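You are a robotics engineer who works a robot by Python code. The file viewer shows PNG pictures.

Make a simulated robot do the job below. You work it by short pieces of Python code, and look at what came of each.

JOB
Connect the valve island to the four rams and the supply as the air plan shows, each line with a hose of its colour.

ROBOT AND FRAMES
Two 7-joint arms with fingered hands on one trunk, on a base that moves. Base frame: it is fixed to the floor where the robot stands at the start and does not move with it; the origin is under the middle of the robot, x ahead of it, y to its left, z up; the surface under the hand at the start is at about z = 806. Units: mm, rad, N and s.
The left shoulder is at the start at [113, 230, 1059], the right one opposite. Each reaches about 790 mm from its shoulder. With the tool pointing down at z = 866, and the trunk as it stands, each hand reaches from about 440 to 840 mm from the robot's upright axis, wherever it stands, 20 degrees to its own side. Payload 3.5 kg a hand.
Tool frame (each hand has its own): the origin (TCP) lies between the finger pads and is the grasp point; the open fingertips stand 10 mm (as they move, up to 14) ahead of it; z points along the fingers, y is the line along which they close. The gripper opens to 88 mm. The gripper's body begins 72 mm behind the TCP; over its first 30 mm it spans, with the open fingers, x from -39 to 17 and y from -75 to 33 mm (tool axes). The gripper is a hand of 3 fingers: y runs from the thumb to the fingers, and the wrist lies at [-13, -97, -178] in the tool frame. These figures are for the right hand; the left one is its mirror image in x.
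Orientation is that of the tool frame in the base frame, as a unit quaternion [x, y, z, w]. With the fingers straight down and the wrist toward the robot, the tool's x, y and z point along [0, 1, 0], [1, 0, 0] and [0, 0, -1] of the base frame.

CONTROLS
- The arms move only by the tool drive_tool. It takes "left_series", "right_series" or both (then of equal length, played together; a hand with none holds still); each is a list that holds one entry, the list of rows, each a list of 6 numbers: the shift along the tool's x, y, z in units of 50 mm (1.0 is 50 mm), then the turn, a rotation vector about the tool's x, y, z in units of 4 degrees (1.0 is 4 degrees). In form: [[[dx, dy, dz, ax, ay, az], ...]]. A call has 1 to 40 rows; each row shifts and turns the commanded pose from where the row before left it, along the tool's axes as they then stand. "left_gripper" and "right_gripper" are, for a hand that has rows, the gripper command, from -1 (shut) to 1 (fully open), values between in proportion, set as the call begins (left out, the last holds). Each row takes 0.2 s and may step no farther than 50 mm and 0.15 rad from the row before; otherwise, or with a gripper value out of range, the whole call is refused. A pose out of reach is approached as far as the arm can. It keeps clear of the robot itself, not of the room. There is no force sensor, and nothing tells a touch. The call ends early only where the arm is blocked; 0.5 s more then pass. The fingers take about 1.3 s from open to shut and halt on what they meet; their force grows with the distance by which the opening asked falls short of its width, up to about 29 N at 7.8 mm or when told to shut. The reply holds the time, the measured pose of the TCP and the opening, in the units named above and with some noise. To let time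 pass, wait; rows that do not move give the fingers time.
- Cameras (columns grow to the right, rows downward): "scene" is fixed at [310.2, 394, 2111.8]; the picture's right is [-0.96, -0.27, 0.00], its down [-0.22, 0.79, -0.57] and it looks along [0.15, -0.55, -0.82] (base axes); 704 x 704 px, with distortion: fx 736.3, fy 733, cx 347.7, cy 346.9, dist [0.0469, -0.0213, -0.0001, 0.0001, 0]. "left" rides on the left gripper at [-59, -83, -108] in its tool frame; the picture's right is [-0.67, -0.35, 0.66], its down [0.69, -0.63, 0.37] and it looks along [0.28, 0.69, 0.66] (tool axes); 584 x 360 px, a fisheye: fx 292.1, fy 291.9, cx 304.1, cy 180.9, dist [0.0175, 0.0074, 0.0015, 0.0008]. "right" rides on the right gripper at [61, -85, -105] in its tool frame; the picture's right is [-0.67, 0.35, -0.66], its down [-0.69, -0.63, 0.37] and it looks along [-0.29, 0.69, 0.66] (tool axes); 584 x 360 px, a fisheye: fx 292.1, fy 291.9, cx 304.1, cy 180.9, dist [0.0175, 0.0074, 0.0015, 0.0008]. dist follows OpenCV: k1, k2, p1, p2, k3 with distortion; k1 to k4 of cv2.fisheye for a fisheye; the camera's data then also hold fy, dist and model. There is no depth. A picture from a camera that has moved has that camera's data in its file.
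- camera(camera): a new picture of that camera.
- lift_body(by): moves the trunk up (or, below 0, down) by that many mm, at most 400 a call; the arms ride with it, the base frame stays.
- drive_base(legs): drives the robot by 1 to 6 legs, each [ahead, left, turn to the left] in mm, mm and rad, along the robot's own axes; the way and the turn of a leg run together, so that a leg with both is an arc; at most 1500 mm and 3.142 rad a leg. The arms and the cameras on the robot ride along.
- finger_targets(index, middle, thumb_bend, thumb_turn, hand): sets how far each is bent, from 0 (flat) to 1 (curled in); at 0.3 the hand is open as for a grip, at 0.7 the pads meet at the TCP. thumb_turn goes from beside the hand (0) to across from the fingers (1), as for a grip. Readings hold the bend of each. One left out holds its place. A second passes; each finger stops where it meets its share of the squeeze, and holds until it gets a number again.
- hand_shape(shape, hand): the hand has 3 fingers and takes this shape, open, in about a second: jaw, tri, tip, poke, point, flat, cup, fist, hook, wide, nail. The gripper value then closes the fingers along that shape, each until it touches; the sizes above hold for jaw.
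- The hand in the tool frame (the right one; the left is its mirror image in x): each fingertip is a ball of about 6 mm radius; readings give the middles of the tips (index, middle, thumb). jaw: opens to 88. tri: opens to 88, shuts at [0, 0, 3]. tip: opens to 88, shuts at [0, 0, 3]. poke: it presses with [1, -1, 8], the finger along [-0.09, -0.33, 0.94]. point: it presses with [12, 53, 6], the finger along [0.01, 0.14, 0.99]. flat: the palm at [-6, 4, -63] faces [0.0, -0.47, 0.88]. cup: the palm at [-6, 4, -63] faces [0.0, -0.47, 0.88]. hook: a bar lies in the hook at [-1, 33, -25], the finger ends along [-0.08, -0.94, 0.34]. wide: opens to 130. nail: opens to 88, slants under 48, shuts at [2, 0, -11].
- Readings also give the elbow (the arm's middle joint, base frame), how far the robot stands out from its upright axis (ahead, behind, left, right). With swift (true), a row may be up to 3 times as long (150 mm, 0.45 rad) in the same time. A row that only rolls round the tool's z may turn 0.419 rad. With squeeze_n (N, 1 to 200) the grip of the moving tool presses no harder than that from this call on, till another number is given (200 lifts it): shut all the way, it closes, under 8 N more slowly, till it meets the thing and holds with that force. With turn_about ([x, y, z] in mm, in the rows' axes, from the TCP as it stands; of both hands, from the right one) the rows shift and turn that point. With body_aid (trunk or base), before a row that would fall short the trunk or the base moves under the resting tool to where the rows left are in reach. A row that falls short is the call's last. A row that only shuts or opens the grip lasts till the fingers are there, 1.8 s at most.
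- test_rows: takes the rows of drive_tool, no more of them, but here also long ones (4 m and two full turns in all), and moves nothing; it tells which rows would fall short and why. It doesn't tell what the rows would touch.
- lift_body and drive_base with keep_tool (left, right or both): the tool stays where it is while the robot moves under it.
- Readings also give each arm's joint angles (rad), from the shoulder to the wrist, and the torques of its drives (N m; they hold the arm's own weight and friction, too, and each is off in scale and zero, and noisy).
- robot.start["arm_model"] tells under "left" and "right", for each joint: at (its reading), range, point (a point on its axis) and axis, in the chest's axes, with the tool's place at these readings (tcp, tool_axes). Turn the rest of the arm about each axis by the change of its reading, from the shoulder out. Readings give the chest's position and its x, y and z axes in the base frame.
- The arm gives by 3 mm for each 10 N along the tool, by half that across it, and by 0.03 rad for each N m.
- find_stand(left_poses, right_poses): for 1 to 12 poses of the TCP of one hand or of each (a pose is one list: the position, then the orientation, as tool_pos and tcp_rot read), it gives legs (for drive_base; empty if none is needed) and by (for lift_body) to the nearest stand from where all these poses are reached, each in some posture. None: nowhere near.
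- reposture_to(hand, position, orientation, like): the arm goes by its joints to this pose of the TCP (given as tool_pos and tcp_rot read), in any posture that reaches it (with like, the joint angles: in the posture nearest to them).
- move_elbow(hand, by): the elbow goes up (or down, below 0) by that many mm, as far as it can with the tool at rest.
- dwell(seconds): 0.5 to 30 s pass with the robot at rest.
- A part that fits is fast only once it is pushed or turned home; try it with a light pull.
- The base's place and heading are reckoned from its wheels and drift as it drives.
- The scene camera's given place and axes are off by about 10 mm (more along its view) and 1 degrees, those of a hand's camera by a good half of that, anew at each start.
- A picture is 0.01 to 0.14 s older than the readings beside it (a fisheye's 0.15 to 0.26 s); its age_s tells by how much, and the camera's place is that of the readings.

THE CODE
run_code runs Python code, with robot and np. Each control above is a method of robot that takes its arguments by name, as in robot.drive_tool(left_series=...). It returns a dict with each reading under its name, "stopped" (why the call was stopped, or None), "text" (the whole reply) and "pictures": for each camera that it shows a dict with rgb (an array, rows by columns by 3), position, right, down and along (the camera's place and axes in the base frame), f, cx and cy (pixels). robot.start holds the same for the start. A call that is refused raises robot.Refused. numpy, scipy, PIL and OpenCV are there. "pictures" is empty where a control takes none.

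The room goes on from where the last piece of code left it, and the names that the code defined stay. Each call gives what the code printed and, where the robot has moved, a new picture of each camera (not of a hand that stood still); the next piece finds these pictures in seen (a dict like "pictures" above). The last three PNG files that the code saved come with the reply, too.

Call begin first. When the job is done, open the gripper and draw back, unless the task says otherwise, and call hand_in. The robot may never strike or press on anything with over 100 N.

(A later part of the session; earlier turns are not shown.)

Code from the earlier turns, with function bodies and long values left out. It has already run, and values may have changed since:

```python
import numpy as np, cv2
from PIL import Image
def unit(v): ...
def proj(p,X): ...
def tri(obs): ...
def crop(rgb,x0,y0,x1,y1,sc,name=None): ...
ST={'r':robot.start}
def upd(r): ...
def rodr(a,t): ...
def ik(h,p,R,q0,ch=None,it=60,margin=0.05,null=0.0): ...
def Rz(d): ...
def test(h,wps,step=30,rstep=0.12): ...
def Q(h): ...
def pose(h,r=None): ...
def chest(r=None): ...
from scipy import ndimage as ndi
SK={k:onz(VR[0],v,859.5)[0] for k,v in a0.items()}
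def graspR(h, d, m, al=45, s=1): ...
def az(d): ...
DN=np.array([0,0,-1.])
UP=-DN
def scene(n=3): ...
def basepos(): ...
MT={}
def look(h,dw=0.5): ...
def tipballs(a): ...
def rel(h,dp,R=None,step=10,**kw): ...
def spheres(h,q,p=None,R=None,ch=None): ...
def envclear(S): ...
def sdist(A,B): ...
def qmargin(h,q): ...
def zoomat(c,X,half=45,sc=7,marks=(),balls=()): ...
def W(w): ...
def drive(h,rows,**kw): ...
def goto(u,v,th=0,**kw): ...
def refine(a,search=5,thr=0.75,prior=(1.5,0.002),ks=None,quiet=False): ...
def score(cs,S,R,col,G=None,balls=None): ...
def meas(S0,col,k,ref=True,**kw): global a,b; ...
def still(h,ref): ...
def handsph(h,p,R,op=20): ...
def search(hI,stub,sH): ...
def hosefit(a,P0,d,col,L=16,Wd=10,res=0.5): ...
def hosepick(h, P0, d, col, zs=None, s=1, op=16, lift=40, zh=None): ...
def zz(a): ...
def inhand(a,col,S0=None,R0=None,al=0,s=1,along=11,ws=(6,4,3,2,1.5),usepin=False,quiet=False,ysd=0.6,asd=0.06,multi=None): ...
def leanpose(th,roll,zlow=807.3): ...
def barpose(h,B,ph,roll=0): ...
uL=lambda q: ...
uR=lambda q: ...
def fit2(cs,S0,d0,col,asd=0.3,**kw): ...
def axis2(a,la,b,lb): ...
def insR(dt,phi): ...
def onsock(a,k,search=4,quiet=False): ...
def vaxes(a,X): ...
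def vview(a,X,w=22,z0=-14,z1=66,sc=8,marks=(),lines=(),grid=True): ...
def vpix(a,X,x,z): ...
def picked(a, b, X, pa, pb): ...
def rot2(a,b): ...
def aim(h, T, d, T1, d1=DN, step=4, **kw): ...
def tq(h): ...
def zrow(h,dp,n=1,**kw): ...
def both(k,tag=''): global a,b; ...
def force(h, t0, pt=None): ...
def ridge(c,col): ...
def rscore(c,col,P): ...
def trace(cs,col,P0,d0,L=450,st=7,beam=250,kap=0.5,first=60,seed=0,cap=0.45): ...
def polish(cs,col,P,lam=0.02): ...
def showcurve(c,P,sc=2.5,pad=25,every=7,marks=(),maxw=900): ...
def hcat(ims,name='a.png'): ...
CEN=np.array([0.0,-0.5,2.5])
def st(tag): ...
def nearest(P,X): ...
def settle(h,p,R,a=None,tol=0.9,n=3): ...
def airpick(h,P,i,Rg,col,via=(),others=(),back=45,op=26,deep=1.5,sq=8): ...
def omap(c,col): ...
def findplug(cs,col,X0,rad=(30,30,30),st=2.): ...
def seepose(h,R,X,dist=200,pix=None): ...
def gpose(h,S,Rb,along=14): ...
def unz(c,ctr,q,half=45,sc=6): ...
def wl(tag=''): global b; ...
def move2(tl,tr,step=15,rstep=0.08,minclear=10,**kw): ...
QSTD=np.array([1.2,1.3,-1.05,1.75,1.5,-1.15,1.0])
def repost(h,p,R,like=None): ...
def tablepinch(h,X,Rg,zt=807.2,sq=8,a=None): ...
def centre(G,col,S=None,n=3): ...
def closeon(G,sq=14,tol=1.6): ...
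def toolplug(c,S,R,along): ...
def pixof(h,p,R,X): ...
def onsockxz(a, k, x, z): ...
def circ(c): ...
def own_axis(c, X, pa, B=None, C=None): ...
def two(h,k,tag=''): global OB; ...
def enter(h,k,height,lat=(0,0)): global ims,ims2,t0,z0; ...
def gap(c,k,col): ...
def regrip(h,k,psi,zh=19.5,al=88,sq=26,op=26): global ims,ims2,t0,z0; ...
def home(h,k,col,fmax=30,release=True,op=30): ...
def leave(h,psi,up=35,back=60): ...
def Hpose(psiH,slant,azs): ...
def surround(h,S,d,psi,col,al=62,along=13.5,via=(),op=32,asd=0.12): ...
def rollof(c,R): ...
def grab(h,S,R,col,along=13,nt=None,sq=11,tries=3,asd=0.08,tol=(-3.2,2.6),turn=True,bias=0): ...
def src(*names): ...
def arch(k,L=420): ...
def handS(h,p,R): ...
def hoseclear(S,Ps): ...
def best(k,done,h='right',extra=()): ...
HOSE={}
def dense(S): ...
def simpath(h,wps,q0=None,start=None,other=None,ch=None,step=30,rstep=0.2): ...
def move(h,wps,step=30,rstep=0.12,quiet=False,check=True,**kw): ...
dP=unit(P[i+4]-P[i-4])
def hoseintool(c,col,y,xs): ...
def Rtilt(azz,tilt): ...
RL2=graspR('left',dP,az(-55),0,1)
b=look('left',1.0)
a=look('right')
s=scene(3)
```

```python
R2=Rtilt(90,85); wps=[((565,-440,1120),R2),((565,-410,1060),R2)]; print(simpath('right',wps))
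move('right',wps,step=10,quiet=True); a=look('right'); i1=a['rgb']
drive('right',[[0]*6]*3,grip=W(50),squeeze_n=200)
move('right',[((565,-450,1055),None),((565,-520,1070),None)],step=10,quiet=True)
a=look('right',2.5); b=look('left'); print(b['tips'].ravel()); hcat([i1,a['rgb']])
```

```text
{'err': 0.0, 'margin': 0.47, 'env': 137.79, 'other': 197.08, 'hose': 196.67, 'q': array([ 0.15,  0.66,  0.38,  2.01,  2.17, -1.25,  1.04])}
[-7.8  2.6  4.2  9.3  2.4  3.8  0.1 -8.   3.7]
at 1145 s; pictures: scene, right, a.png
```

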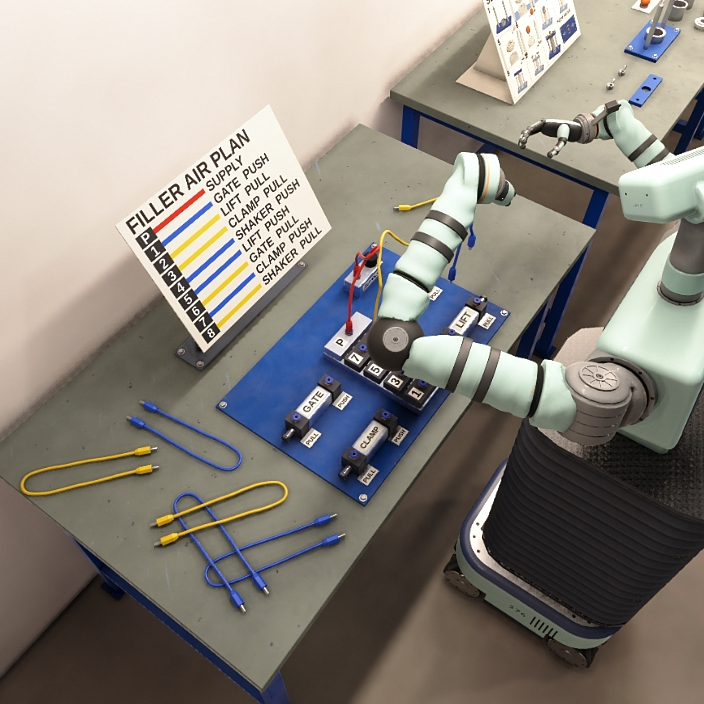

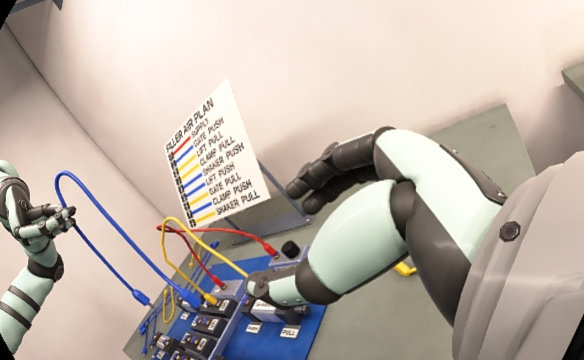

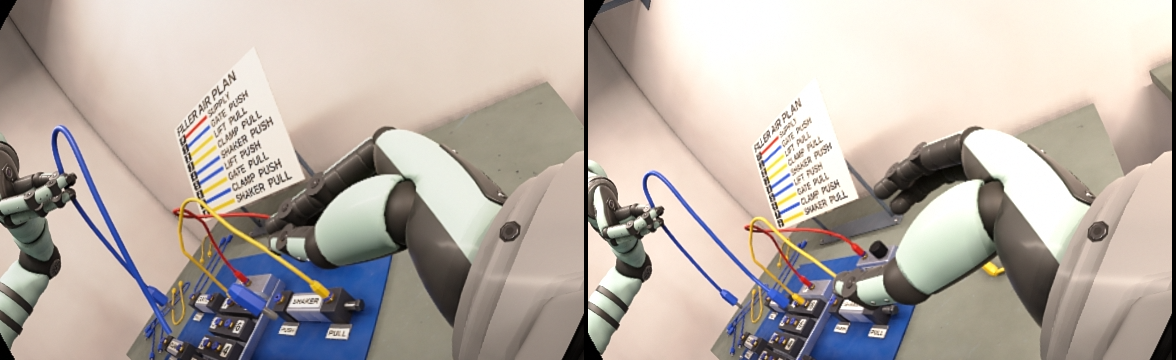

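```python
src('pixof','ik','qmargin','chest','iks')
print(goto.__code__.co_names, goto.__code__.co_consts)
def chat(u,v,z=None,th=0):
    cp,cR=chest(); bp,bt=basepos(); A=Rz(th-np.radians(bt)) if False else rodr(UP,np.radians(th-bt))
    c=np.r_[u,v,0]+A@(cp-np.r_[bp,0]); 
    if z is not None: c[2]=z
    return c,A@cR
print(chest(),basepos())
QSL=np.array([1.2,1.3,-1.05,1.75,-1.5,1.15,1.0])
def TP_(k,psi,al=64,z=33,h='right'):
    R=graspR(h,DN,az(psi),al,1); return SK[k]+[0,0,z]-R@CEN,R
for u in (20,60,100,125):
  for v in (-100,0,100,200):
    ch=chat(u,v); out=[]
    for k,psi in (('1',-20),('1',0),('Gs',-40),('Gs',-60)):
        p,R=TP_(k,psi); q,e,er=ik('right',p,R,QSTD,ch,it=60,null=0.2); out.append('%s/%d e%.0f m%.2f q4 %.2f'%(k,psi,e,qmargin('right',q),q[3]))
    print(u,v,out)
```

```text
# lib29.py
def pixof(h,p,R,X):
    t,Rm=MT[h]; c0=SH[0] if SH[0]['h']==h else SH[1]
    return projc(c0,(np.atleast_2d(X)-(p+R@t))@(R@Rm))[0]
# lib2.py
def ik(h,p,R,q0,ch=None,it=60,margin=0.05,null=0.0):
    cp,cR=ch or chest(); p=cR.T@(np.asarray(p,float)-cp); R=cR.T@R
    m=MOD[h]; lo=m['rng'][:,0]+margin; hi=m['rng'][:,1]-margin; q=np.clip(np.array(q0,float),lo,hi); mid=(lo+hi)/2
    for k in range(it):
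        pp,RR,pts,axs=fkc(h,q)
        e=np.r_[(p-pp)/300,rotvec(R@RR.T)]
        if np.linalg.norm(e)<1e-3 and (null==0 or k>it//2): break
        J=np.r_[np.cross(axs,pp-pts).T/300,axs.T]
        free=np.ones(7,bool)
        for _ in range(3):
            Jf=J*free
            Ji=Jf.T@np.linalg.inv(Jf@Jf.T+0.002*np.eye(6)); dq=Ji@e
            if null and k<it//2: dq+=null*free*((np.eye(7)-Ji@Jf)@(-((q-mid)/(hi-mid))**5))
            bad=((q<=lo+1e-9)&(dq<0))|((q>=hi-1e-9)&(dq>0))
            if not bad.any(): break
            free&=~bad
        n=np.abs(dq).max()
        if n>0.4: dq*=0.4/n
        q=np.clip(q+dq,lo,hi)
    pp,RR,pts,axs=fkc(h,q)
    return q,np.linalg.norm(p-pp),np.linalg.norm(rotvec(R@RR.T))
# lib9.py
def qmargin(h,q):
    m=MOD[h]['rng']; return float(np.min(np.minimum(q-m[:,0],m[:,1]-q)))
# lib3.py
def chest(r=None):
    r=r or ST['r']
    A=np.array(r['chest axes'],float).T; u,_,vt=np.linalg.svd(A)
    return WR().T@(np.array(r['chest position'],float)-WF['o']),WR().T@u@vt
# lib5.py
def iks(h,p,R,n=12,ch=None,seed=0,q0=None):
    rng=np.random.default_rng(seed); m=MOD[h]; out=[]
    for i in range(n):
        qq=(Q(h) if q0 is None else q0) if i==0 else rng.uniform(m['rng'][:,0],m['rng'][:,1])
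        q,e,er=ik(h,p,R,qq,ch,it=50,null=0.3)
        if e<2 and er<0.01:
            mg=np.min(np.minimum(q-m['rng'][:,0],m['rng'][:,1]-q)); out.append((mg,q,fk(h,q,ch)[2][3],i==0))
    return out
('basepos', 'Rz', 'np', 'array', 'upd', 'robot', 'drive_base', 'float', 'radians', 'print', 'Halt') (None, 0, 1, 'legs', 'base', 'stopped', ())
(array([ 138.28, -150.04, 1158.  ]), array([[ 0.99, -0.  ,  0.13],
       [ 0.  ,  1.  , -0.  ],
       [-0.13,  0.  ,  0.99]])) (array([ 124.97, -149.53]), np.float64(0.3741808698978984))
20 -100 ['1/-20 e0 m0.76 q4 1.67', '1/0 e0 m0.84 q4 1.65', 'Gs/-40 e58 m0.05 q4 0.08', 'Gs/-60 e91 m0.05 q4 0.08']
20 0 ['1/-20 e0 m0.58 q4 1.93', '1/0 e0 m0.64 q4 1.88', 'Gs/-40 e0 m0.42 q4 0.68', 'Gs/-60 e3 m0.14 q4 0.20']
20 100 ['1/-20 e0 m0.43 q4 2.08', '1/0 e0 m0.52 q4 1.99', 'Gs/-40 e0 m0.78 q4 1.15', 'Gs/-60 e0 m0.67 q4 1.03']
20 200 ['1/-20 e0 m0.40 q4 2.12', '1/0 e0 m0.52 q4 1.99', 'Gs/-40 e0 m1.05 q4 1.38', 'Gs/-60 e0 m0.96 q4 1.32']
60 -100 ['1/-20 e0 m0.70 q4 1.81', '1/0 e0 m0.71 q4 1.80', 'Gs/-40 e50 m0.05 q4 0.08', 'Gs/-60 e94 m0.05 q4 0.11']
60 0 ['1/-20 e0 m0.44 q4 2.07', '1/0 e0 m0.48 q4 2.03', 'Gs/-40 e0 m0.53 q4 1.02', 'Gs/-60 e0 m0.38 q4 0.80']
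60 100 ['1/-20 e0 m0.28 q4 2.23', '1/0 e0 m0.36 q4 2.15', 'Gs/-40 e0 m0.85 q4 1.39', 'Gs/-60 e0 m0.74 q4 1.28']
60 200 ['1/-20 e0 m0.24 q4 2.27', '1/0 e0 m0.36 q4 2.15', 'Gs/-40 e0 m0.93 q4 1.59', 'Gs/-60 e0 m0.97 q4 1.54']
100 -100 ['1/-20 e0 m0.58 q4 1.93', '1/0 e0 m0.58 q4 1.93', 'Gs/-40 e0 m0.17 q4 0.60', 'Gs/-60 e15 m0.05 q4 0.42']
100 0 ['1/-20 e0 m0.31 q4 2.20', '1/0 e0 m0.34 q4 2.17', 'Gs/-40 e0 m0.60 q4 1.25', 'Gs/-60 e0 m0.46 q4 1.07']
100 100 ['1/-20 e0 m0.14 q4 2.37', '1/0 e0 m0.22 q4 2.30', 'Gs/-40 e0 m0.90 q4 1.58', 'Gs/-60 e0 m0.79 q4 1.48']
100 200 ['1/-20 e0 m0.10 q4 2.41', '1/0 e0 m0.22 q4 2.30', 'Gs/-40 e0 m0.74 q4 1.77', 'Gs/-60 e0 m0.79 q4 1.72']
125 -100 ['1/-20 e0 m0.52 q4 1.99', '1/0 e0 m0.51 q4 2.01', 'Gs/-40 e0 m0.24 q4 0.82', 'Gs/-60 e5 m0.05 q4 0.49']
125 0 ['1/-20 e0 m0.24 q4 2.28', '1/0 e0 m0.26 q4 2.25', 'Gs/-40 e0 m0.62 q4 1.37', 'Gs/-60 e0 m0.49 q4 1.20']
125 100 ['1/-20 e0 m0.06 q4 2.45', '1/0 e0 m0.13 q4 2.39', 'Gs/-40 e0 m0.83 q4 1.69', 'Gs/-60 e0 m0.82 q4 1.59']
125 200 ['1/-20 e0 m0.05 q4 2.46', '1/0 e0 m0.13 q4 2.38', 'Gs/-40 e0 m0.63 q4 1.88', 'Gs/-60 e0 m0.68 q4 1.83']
at 1145 s; pictures: none, as the robot has not moved
```

```python
code='''
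def Hsearch(k,psiT,ch,azs,els=(30,45,60),dists=(235,),tilts=(10,30,50),rolls=(-60,-30,0,30,60),q0=None,stub=165,top=6,al=64):
    pT,RT=TP_(k,psiT,al,45); qT=ik('right',pT,RT,QSTD,ch,it=60,null=0.2)[0]; ST_=spheres('right',qT,pT,RT,ch)
    camT=pT+RT@MT['right'][0]; out=[]; tail=SK[k]+[0,0,55]; Ps=list(HOSE.values())
    for a_ in azs:
      for el in els:
        for D in dists:
          p=tail+D*(az(a_)*np.cos(np.radians(el))+UP*np.sin(np.radians(el)))
          for t in tilts:
            dH=az(a_)*np.cos(np.radians(t))+DN*np.sin(np.radians(t)); R0=graspR('left',dH,DN,0,1)
            for ro in rolls:
                R=rodr(dH,np.radians(ro))@R0; uv=pixof('left',p,R,SK[k]+[0,0,20]); cam=p+R@MT['left'][0]
                if (R@MT['left'][1])[:,2]@(SK[k]-cam)<0 or not(300<uv[0]<560 and 20<uv[1]<340) or (uv[0]<350 and uv[1]>120): continue
                q,e,er=ik('left',p,R,Q('left') if q0 is None else q0,ch,it=40,null=0.2)
                if e>2 or er>0.01: continue
                S=spheres('left',q,p,R,ch); co=sdist(S,ST_); ce=envclear(S).min(); chs=hoseclear(dense(S),Ps)
                B=p+0.45*stub*dH+0.55*stub*unit(dH+1.5*DN); sp=np.c_[[p+0.45*stub*dH,B,B+45*DN],[10,10,10]]; cs=min(envclear(sp).min(),hoseclear(sp,Ps)+10,sdist(sp,ST_))
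                v1=unit((cam-SK[k])[:2]); v2=unit((camT-SK[k])[:2]); ang=np.degrees(np.arccos(v1@v2)); pitch=np.degrees(np.arcsin(unit(cam-SK[k])[2]))
                sc=min(qmargin('left',q),0.5)*2+min(co,50)/50+min(ce,50)/50+min(chs,30)/30+min(cs,30)/30+np.sin(np.radians(ang))-max(0,pitch-50)/30
                out.append((sc,p,R,q,'az %d el %d D %d tilt %d roll %d uv %s margin %.2f other %.0f env %.0f hose %.0f stub %.0f ang %.0f pitch %.0f'%(a_,el,D,t,ro,uv.round(0),qmargin('left',q),co,ce,chs,cs,ang,pitch)))
    out.sort(key=lambda x:-x[0])
    for o in out[:top]: print('%.2f'%o[0],o[1].round(0),o[4],o[3])
    return out
'''
open('lib38.py','w').write(code); exec(code)
import time; t_=time.time()
print(Q('left'))
hs=Hsearch('1',-15,chat(60,60),(30,50,70,90,110),els=(30,42,55)); print(time.time()-t_)
```

```text
[ 1.63  0.72 -0.74  1.9  -1.82  1.43  1.29]
5.94 [ 436.  203. 1034.] az 110 el 30 D 235 tilt 30 roll 0 uv [373. 320.] margin 0.54 other 155 env 170 hose 312 stub 59 ang 110 pitch 36 [ 1.18  1.22 -0.83  1.97 -1.34  1.71  0.65]
5.94 [ 436.  203. 1034.] az 110 el 30 D 235 tilt 50 roll 0 uv [432. 281.] margin 0.50 other 154 env 170 hose 312 stub 34 ang 110 pitch 30 [ 0.85  1.23 -0.55  2.02 -1.23  1.56  0.42]
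5.93 [ 446.  176. 1074.] az 110 el 42 D 235 tilt 50 roll 0 uv [464. 257.] margin 0.53 other 149 env 207 hose 295 stub 74 ang 111 pitch 37 [ 1.    1.16 -0.57  1.99 -1.22  1.57  0.55]
5.93 [ 446.  176. 1074.] az 110 el 42 D 235 tilt 30 roll 0 uv [407. 301.] margin 0.60 other 149 env 206 hose 295 stub 95 ang 112 pitch 43 [ 1.32  1.15 -0.85  1.91 -1.31  1.74  0.72]
5.92 [ 460.  138. 1109.] az 110 el 55 D 235 tilt 50 roll 0 uv [495. 226.] margin 0.59 other 125 env 240 hose 271 stub 82 ang 114 pitch 45 [ 1.16  1.06 -0.61  1.92 -1.24  1.56  0.67]
5.89 [ 460.  138. 1109.] az 110 el 55 D 235 tilt 30 roll 0 uv [441. 277.] margin 0.70 other 125 env 239 hose 271 stub 105 ang 115 pitch 50 [ 1.46  1.04 -0.89  1.81 -1.3   1.75  0.8 ]
0.9756340980529785
at 1145 s; pictures: none, as the robot has not moved
```

```python
goto(60,60,0)
RH1=graspR('left',az(90)*np.cos(np.radians(42))+DN*np.sin(np.radians(42)),DN,0,1)
move('left',[((520,110,1200),RH1)],step=12,rstep=0.05)
Rb=graspR('right',DN,az(0),62,1); pv=seepose('right',Rb,[530,10,1000],dist=260); print(pv,pose('right')[0],Q('right'))
wps=[((480,-220,1040),Rb),(pv,Rb)]; print(simpath('right',wps)); print(test('right',wps))
```

```text
base (array([60.84, 63.78]), np.float64(-0.37066426377217243)) None
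left at [ 520.55  109.51 1200.7 ] err [ 0.55 -0.49  0.7 ] rot 0.4 w 0.0 margin 0.57
[ 506.42  -38.39 1103.63] [ 499.6  -312.94 1069.4 ] [ 0.07  0.95  0.44  1.7   2.62 -1.32  0.77]
{'err': 0.0, 'margin': 0.28, 'env': 188.47, 'other': 100.39, 'hose': 146.99, 'q': array([ 1.18,  0.99, -0.49,  2.17,  1.93, -1.61,  0.07])}
every row is in reach
right fingertips at the last pose, as now bent (base frame): [[365.0, -454.0, 1097.0], [376.0, -458.0, 1104.0], [348.0, -515.0, 1102.0]]
at 1152 s; pictures: scene, right, left
```

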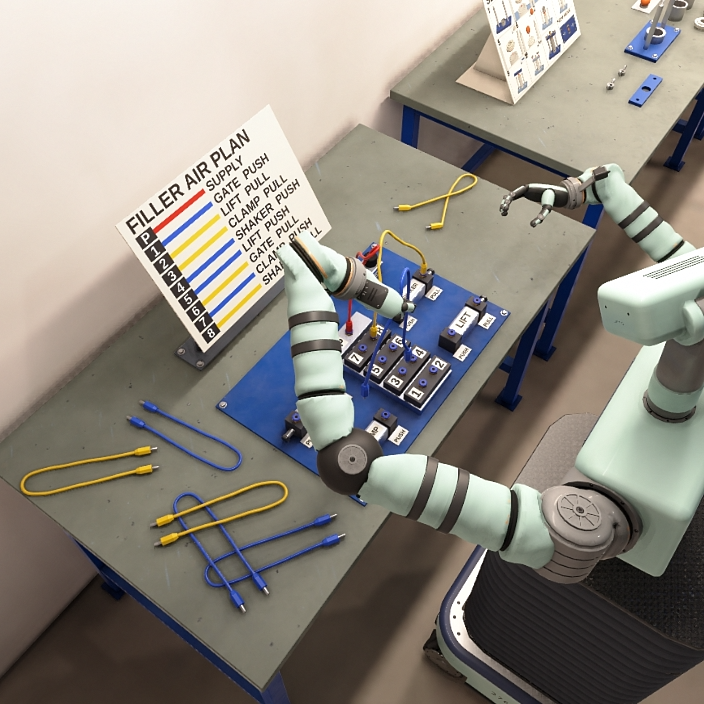

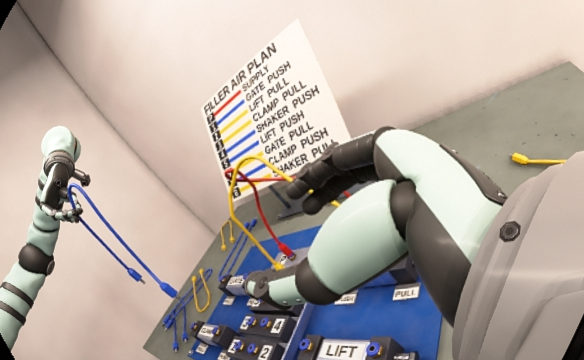

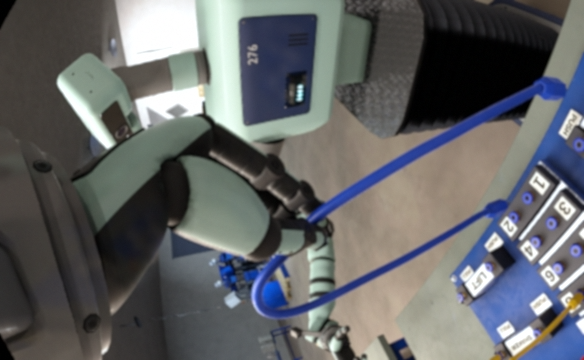

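```python
a=look('right',2.0); b=look('left')
XA,e=tri([(a,np.array([169,290.])),(b,np.array([497,208.]))]); XB,e2=tri([(a,np.array([135,275.])),(b,np.array([550,88.]))]); print(XA,e,XB,e2)
hcat([zoomat(a,XA,35,7,marks=[XA]),zoomat(b,XA,35,7,marks=[XA])])
```

```text
[522.82  57.57 998.95] [ 0.6  -0.54 -0.3  -0.36] [ 529.2   188.67 1038.39] [ 0.36 -0.21 -0.11 -0.08]
at 1155 s; pictures: scene, a.png
```

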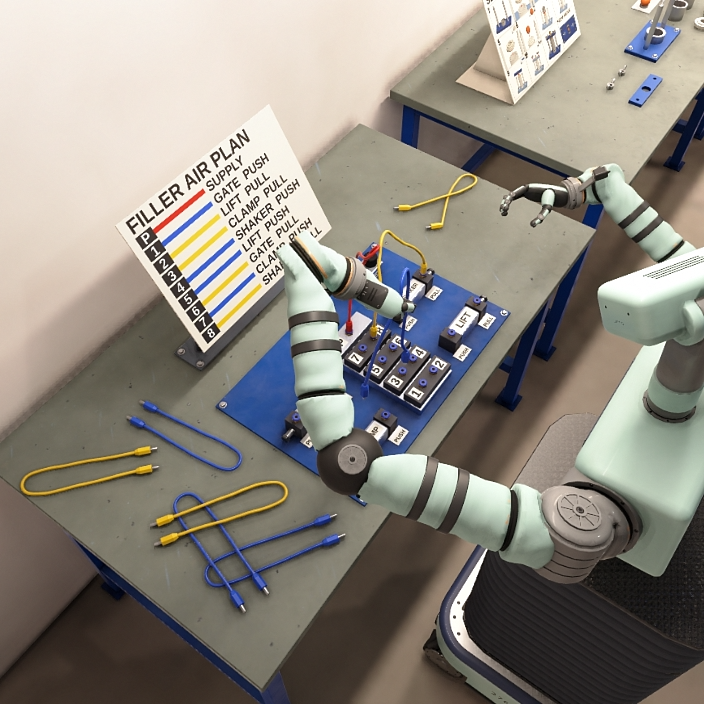

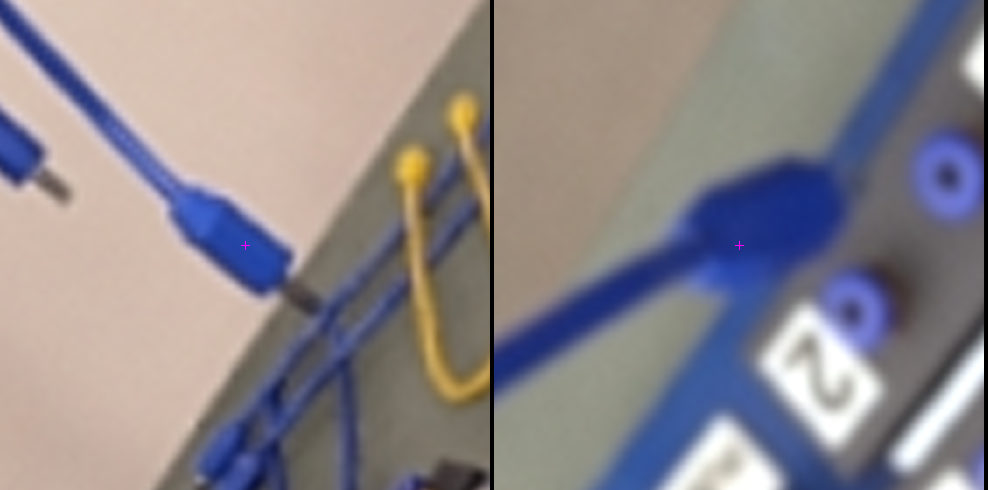

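```python
rel('left',[10,0,25],step=5,quiet=True); upd(robot.dwell(seconds=1.5))
S0=XA+[10,0,25-11]; Rb=graspR('right',DN,az(-15),64,1)
S,R=surround('right',S0,DN,-15,'b',al=64,via=[((470,-200,1040),Rb)])
```

```text
plug [ 536.78   65.95 1009.99] [-0.   -0.01 -1.  ] n,y,along [-7.55  8.23  1.63] d tool [ 0.44 -0.01  0.9 ] rms 0.17 [75] roll 16
at 1168 s; pictures: scene, right, left, a.png
```

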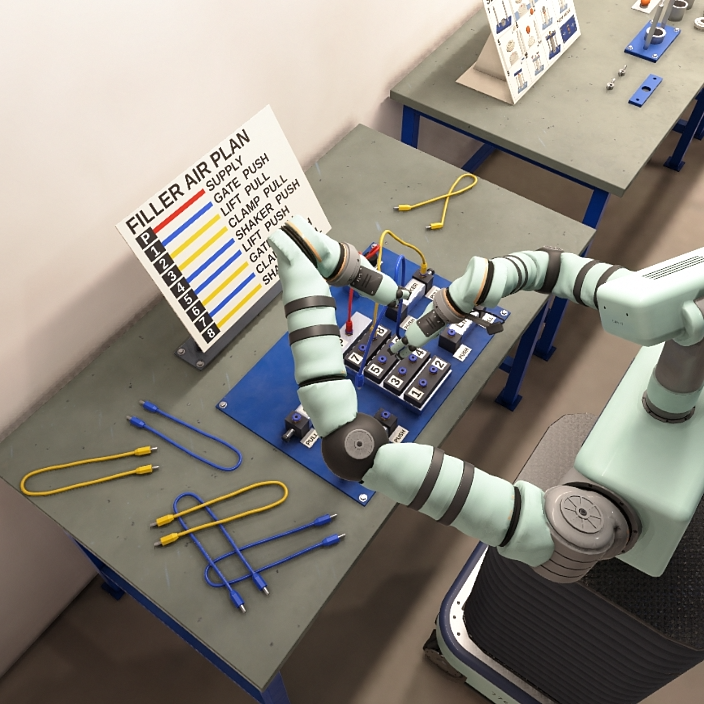

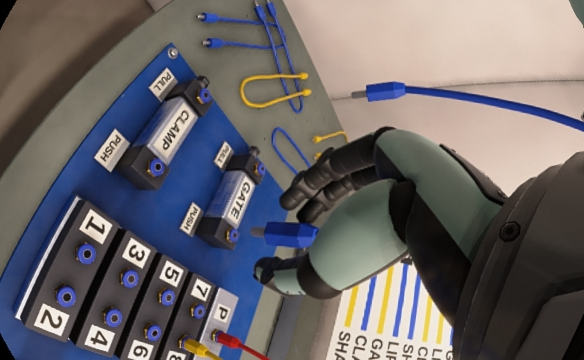

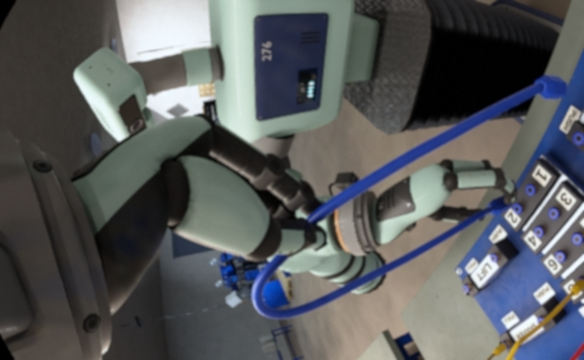

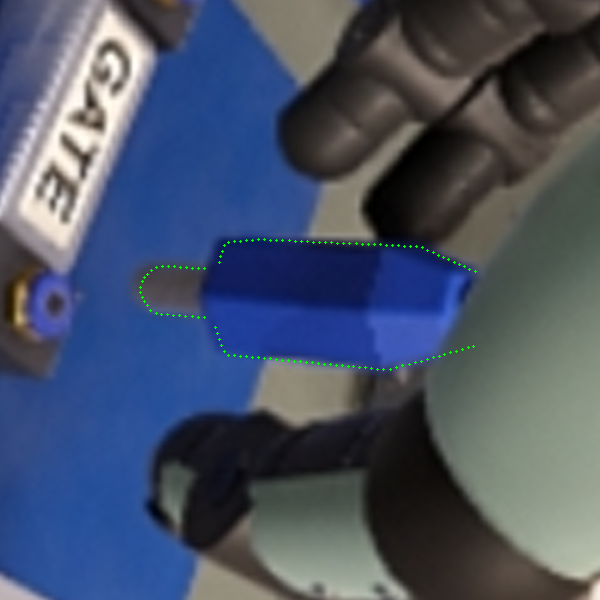

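```python
src('objn','edges')
a=look('right'); b=look('left')
hcat([zoomat(a,S+[0,0,10],45,8,marks=[S,S+[0,0,29.6]]),zoomat(b,S+[0,0,10],30,8,marks=[S,S+[0,0,29.6]])])
print(proj(a,S+[0,0,10]),proj(b,S+[0,0,10]))
u=proj(a,S)[0]
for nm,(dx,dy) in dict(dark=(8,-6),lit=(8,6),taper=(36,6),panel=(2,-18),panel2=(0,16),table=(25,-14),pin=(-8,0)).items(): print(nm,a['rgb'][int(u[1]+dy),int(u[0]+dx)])
```

```text
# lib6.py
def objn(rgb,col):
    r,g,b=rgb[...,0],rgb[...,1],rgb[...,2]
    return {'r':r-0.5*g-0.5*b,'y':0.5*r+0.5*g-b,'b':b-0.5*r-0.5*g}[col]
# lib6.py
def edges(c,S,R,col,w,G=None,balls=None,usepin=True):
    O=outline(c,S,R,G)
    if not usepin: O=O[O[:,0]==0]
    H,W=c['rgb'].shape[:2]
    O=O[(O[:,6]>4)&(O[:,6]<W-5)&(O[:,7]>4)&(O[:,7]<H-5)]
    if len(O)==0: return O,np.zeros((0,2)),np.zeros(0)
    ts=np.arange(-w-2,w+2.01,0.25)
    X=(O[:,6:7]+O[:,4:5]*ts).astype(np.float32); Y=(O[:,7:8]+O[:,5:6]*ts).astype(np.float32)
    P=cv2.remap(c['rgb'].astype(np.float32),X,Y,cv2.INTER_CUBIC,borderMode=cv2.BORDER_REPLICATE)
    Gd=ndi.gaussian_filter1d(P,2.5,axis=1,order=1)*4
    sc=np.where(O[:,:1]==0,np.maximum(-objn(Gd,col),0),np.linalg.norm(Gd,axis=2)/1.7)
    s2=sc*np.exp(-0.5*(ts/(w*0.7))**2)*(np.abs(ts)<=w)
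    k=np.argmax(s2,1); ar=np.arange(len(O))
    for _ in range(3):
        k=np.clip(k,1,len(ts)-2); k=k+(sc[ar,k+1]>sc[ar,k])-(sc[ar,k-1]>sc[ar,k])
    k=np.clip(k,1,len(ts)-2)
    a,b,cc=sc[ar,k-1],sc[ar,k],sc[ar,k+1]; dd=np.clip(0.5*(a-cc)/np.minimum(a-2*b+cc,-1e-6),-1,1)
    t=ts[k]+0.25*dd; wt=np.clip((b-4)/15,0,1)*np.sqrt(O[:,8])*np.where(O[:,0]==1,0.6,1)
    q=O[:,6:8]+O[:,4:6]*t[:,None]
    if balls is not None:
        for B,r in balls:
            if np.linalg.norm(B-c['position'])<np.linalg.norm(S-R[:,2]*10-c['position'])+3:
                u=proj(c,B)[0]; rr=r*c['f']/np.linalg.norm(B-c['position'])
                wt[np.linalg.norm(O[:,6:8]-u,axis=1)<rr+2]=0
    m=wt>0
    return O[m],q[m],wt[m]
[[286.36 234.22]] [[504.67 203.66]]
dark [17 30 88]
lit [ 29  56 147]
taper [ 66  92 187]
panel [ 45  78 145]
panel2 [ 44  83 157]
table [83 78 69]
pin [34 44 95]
at 1169 s; pictures: scene, a.png
```

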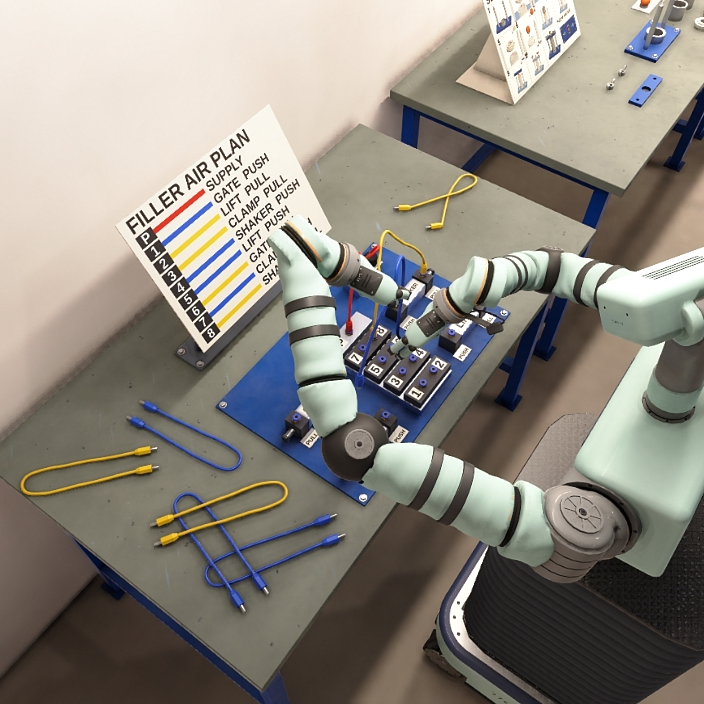

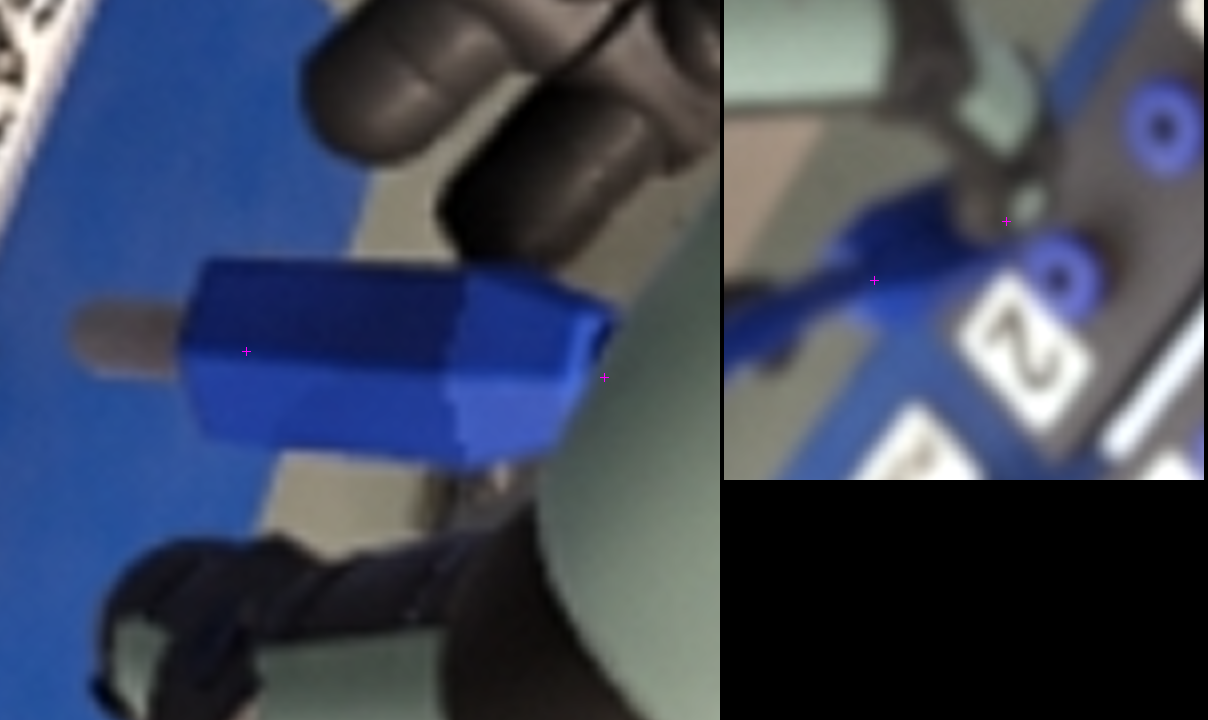

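```python
dv=np.array([10,35,50.])
move2((pose('left')[0]+dv,None),(pose('right')[0]+dv,None),step=6); upd(robot.dwell(seconds=2))
c=grab('right',S+dv,R,'b',bias=0)
```

```text
move2 clear 71 163 [-1.74 -0.27 -0.8 ] [-0.23 -0.89  1.3 ]
 n,y,along [-4.99  4.6   2.29] rms 0.18 [95] d [ 0.44 -0.    0.9 ] roll 15
 n,y,along [ 0.98  0.15 -0.36] rms 0.18 [101] d [ 0.46 -0.02  0.89] roll 15
 n,y,along [ 0.66 -1.11 -0.97] rms 0.15 [99] d [ 0.45 -0.01  0.89] roll 29
 n,y,along [ 0.46  0.05 -0.39] rms 0.13 [100] d [ 0.46 -0.02  0.89] roll 30
closed [  7.2   3.5   2.9  -8.6   8.7   2.8   0.9 -11.9   2.6] diff -5.2
 n,y,along [-0.72  0.46  0.15] rms 0.16 [98] d [ 0.47 -0.03  0.88] roll 1
 n,y,along [ 1.49  0.46 -0.13] rms 0.16 [99] d [ 0.46 -0.02  0.89] roll 60
closed [  7.4   8.8   3.1  -6.9   5.9   3.3   0.2 -10.8   1.8] diff 2.9
firm [  8.5   8.2   3.7  -6.5   6.5   3.    0.2 -10.8   1.8]
at 1190 s; pictures: scene, right, left, a.png
```

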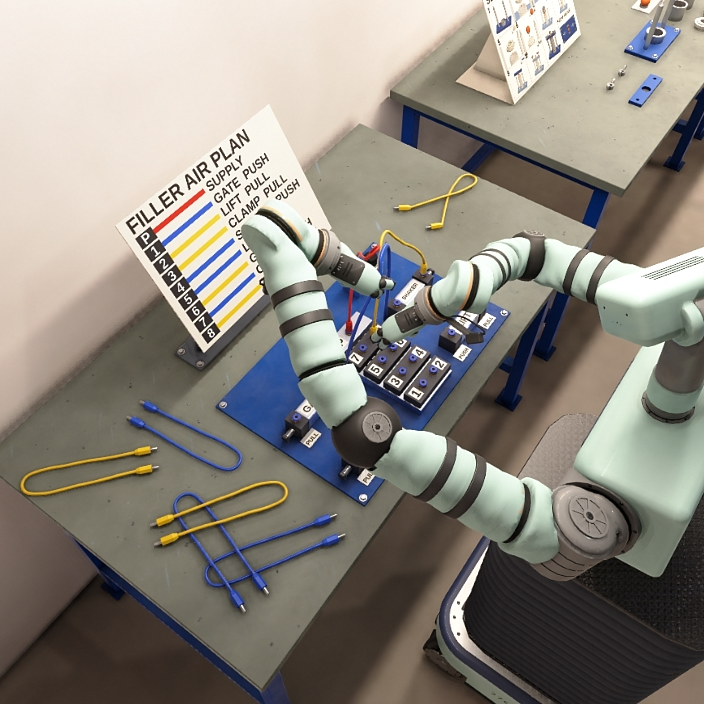

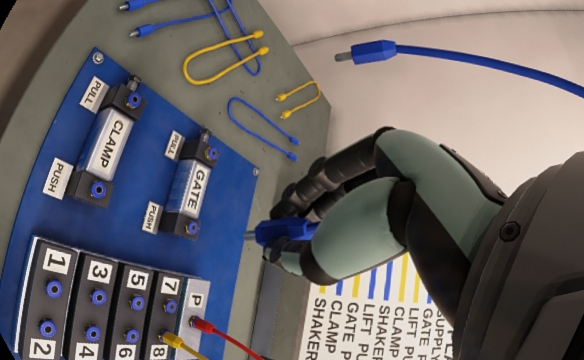

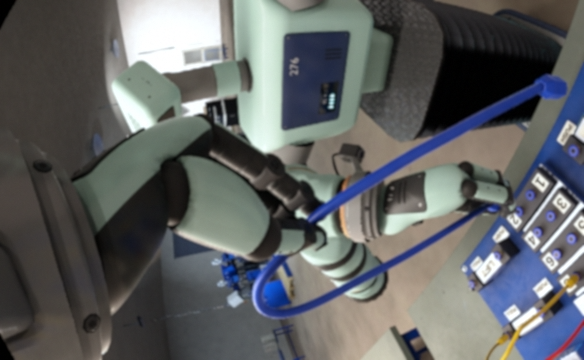

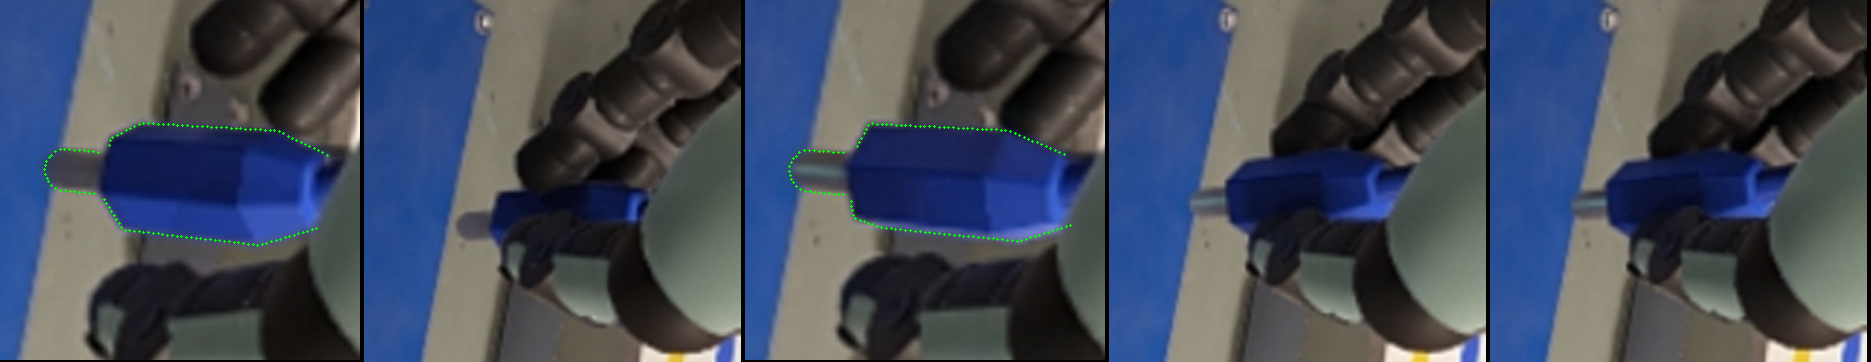

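```python
def psiof(h): 
    Y=pose(h)[1][:,1]; return np.degrees(np.arctan2(Y[1],Y[0]))+(-90 if h=='right' else 90)
def alof(h): return np.degrees(np.arcsin(-pose(h)[1][2,2]))
print(psiof('right'),alof('right'))
k='1'; pT,RT=TP_(k,-10,63,27+35)
RH1=graspR('left',az(95)*np.cos(np.radians(45))+DN*np.sin(np.radians(45)),DN,0,1)
move2(((505,195,1105),RH1),(pT,RT),step=10,rstep=0.05)
a=look('right',1.0); b=look('left'); print(a['tips'].ravel())
a=refine(a,search=10); b=refine(b,search=10)
hcat([vview(a,SK[k],z1=85,sc=7),vview(b,SK[k],z1=85,sc=7)])
```

```text
-29.555935527055304 63.624550609565674
move2 clear 65 70 [ 0.69 -0.99 -0.4 ] [-0.44 -1.17  0.46]
[  7.4   9.8   2.5  -7.8   4.9   2.    0.2 -10.    2.1]
right refine [('1', 0.9), ('2', 0.9), ('3', 0.91), ('4', 0.91), ('5', 0.89), ('6', 0.9), ('Cs', 0.9)] [ 1.83 -0.09 -0.62] 0.15
left refine [('5', 0.79), ('7', 0.77), ('Cs', 0.9), ('Cl', 0.9)] [2.35 0.23 0.05] 0.14
at 1197 s; pictures: scene, right, left, a.png
```

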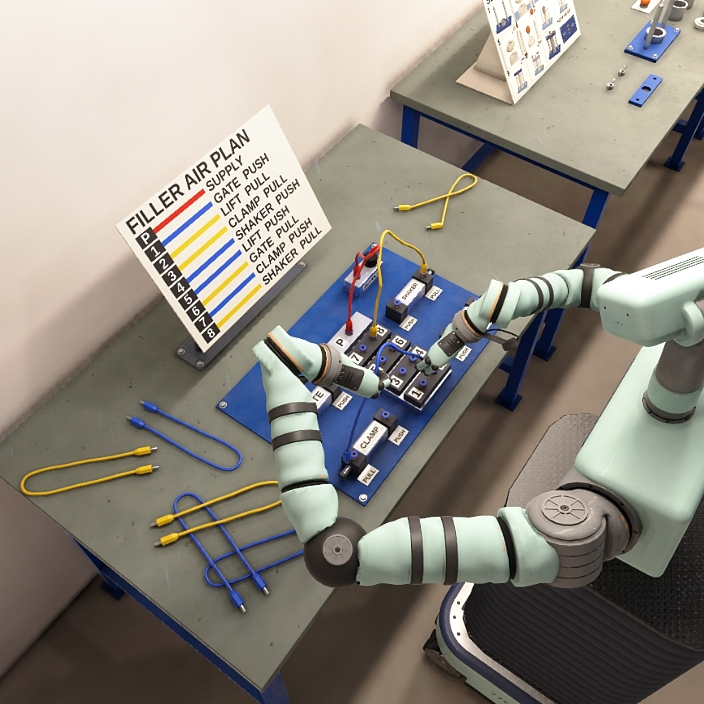

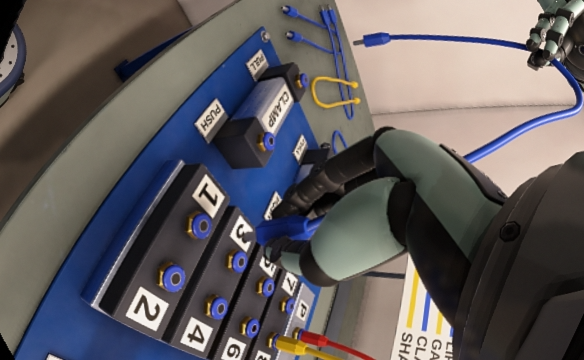

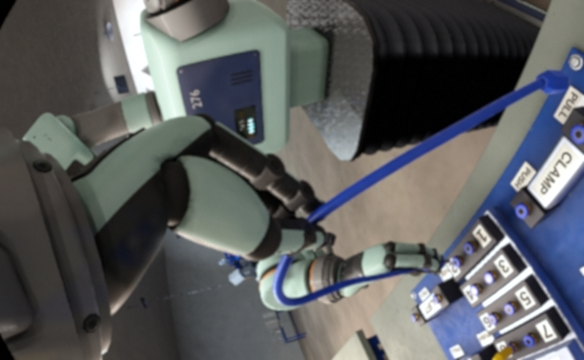

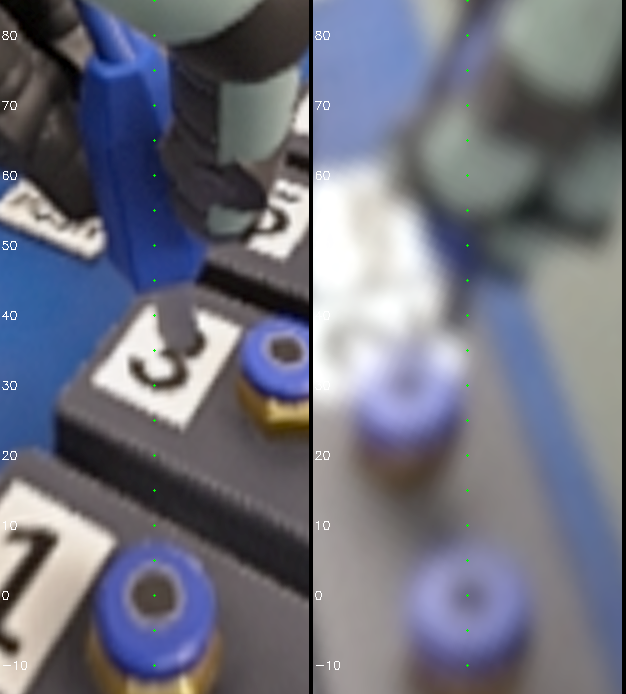

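```python
T,d=own_axis(a,SK[k],(3.7,37.3,-5.2,77.5))
XB,e2=tri([(a,np.array([355,42.])),(b,np.array([562,80.]))]); print('stub tip',XB,e2)
RH1=graspR('left',az(105)*np.cos(np.radians(48))+DN*np.sin(np.radians(48)),DN,0,1)
move('left',[((465,215,1062),RH1)],step=8,rstep=0.04,quiet=True)
off=a['fp']-pose('right')[0]
aim('right',T-off,d,SK[k]+[0,0,14]-off)
a=refine(look('right',1.0)); b=refine(look('left')); print(a['tips'].ravel(),psiof('right'),alof('right'))
hcat([vview(a,SK[k],z1=66),vview(b,SK[k],z1=66)])
```

```text
mono tip [ 1.57 -4.04 35.05] d [ 0.1  -0.19 -0.98] centre off plane 1.1
stub tip [510.32 269.4  916.87] [ 0.04 -0.98  0.36  0.45]
right refine [('1', 0.89), ('2', 0.89), ('3', 0.91), ('4', 0.91), ('5', 0.86), ('6', 0.9), ('Cs', 0.88)] [ 1.29  0.77 -0.55] 0.13
left refine [] [0. 0. 0.] None
[  7.2  10.2   3.4  -7.8   4.9   2.    0.2 -10.    2.1] -10.815987983651809 68.75279568156367
at 1202 s; pictures: scene, right, left, a.png
```

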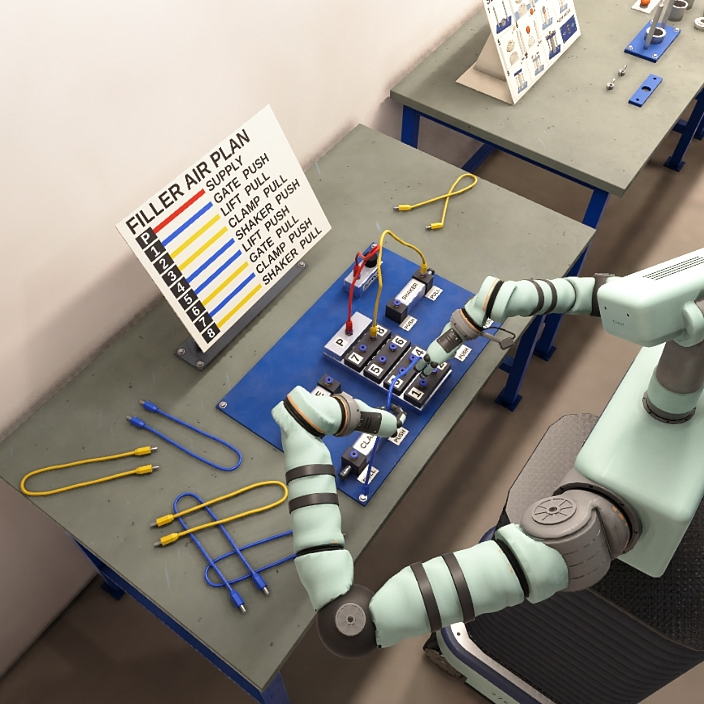

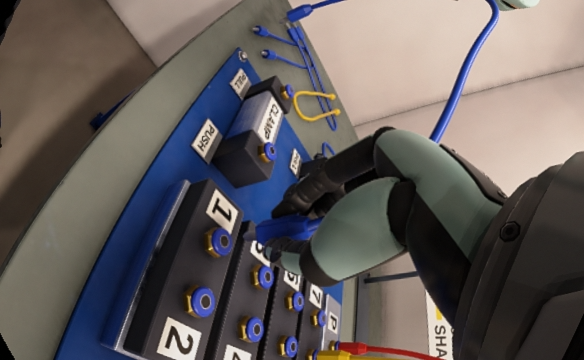

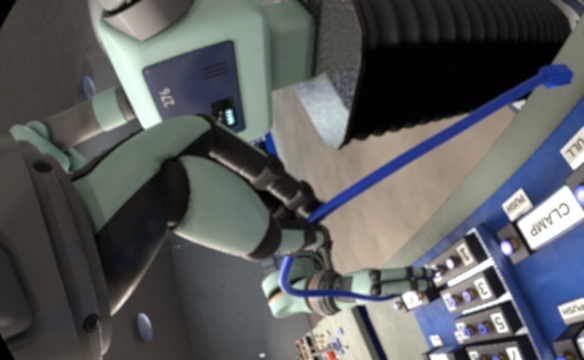

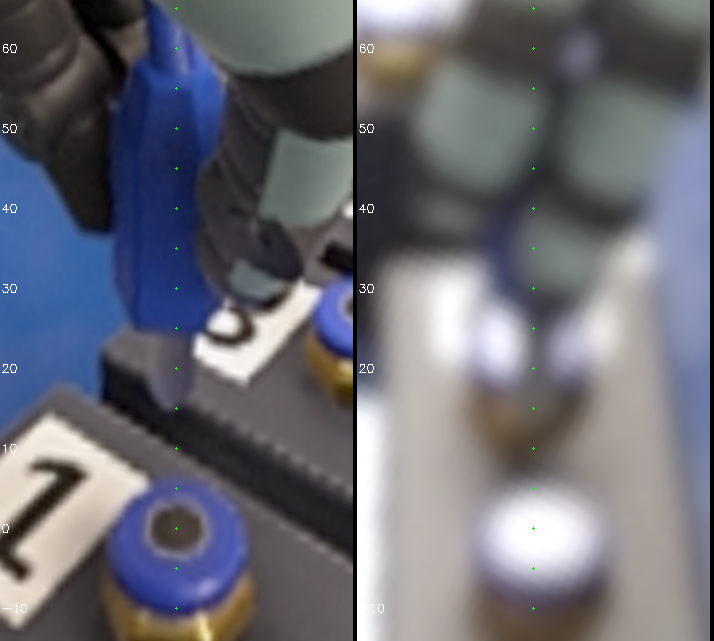

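```python
b,e=onsockxz(b,k,0.8,-0.5); a=onsock(a,k)
T,d=picked(a,b,SK[k],(-0.5,17.8,-0.8,58),(0.0,18,0,58)); e=SK[k]-T; print(-e,d)
T2,d2=own_axis(a,SK[k],(-0.5,17.8,-0.8,58))
zrow('right',[e[0],e[1],e[2]+6],3)
a=onsock(look('right',0.8),k); OB=b=look('left')
hcat([vview(a,SK[k],z1=56),vview(b,SK[k],z1=56)])
```

```text
onsock right [-0.04  0.01 -0.03] 0.89
[-0.31  0.29 15.11] [-0.   -0.01 -1.  ]
mono tip [ 0.95  1.32 13.86] d [ 0.02  0.01 -1.  ] centre off plane 1.3
onsock right [ 0.74 -0.31  0.49] 0.88
at 1205 s; pictures: scene, right, a.png
```

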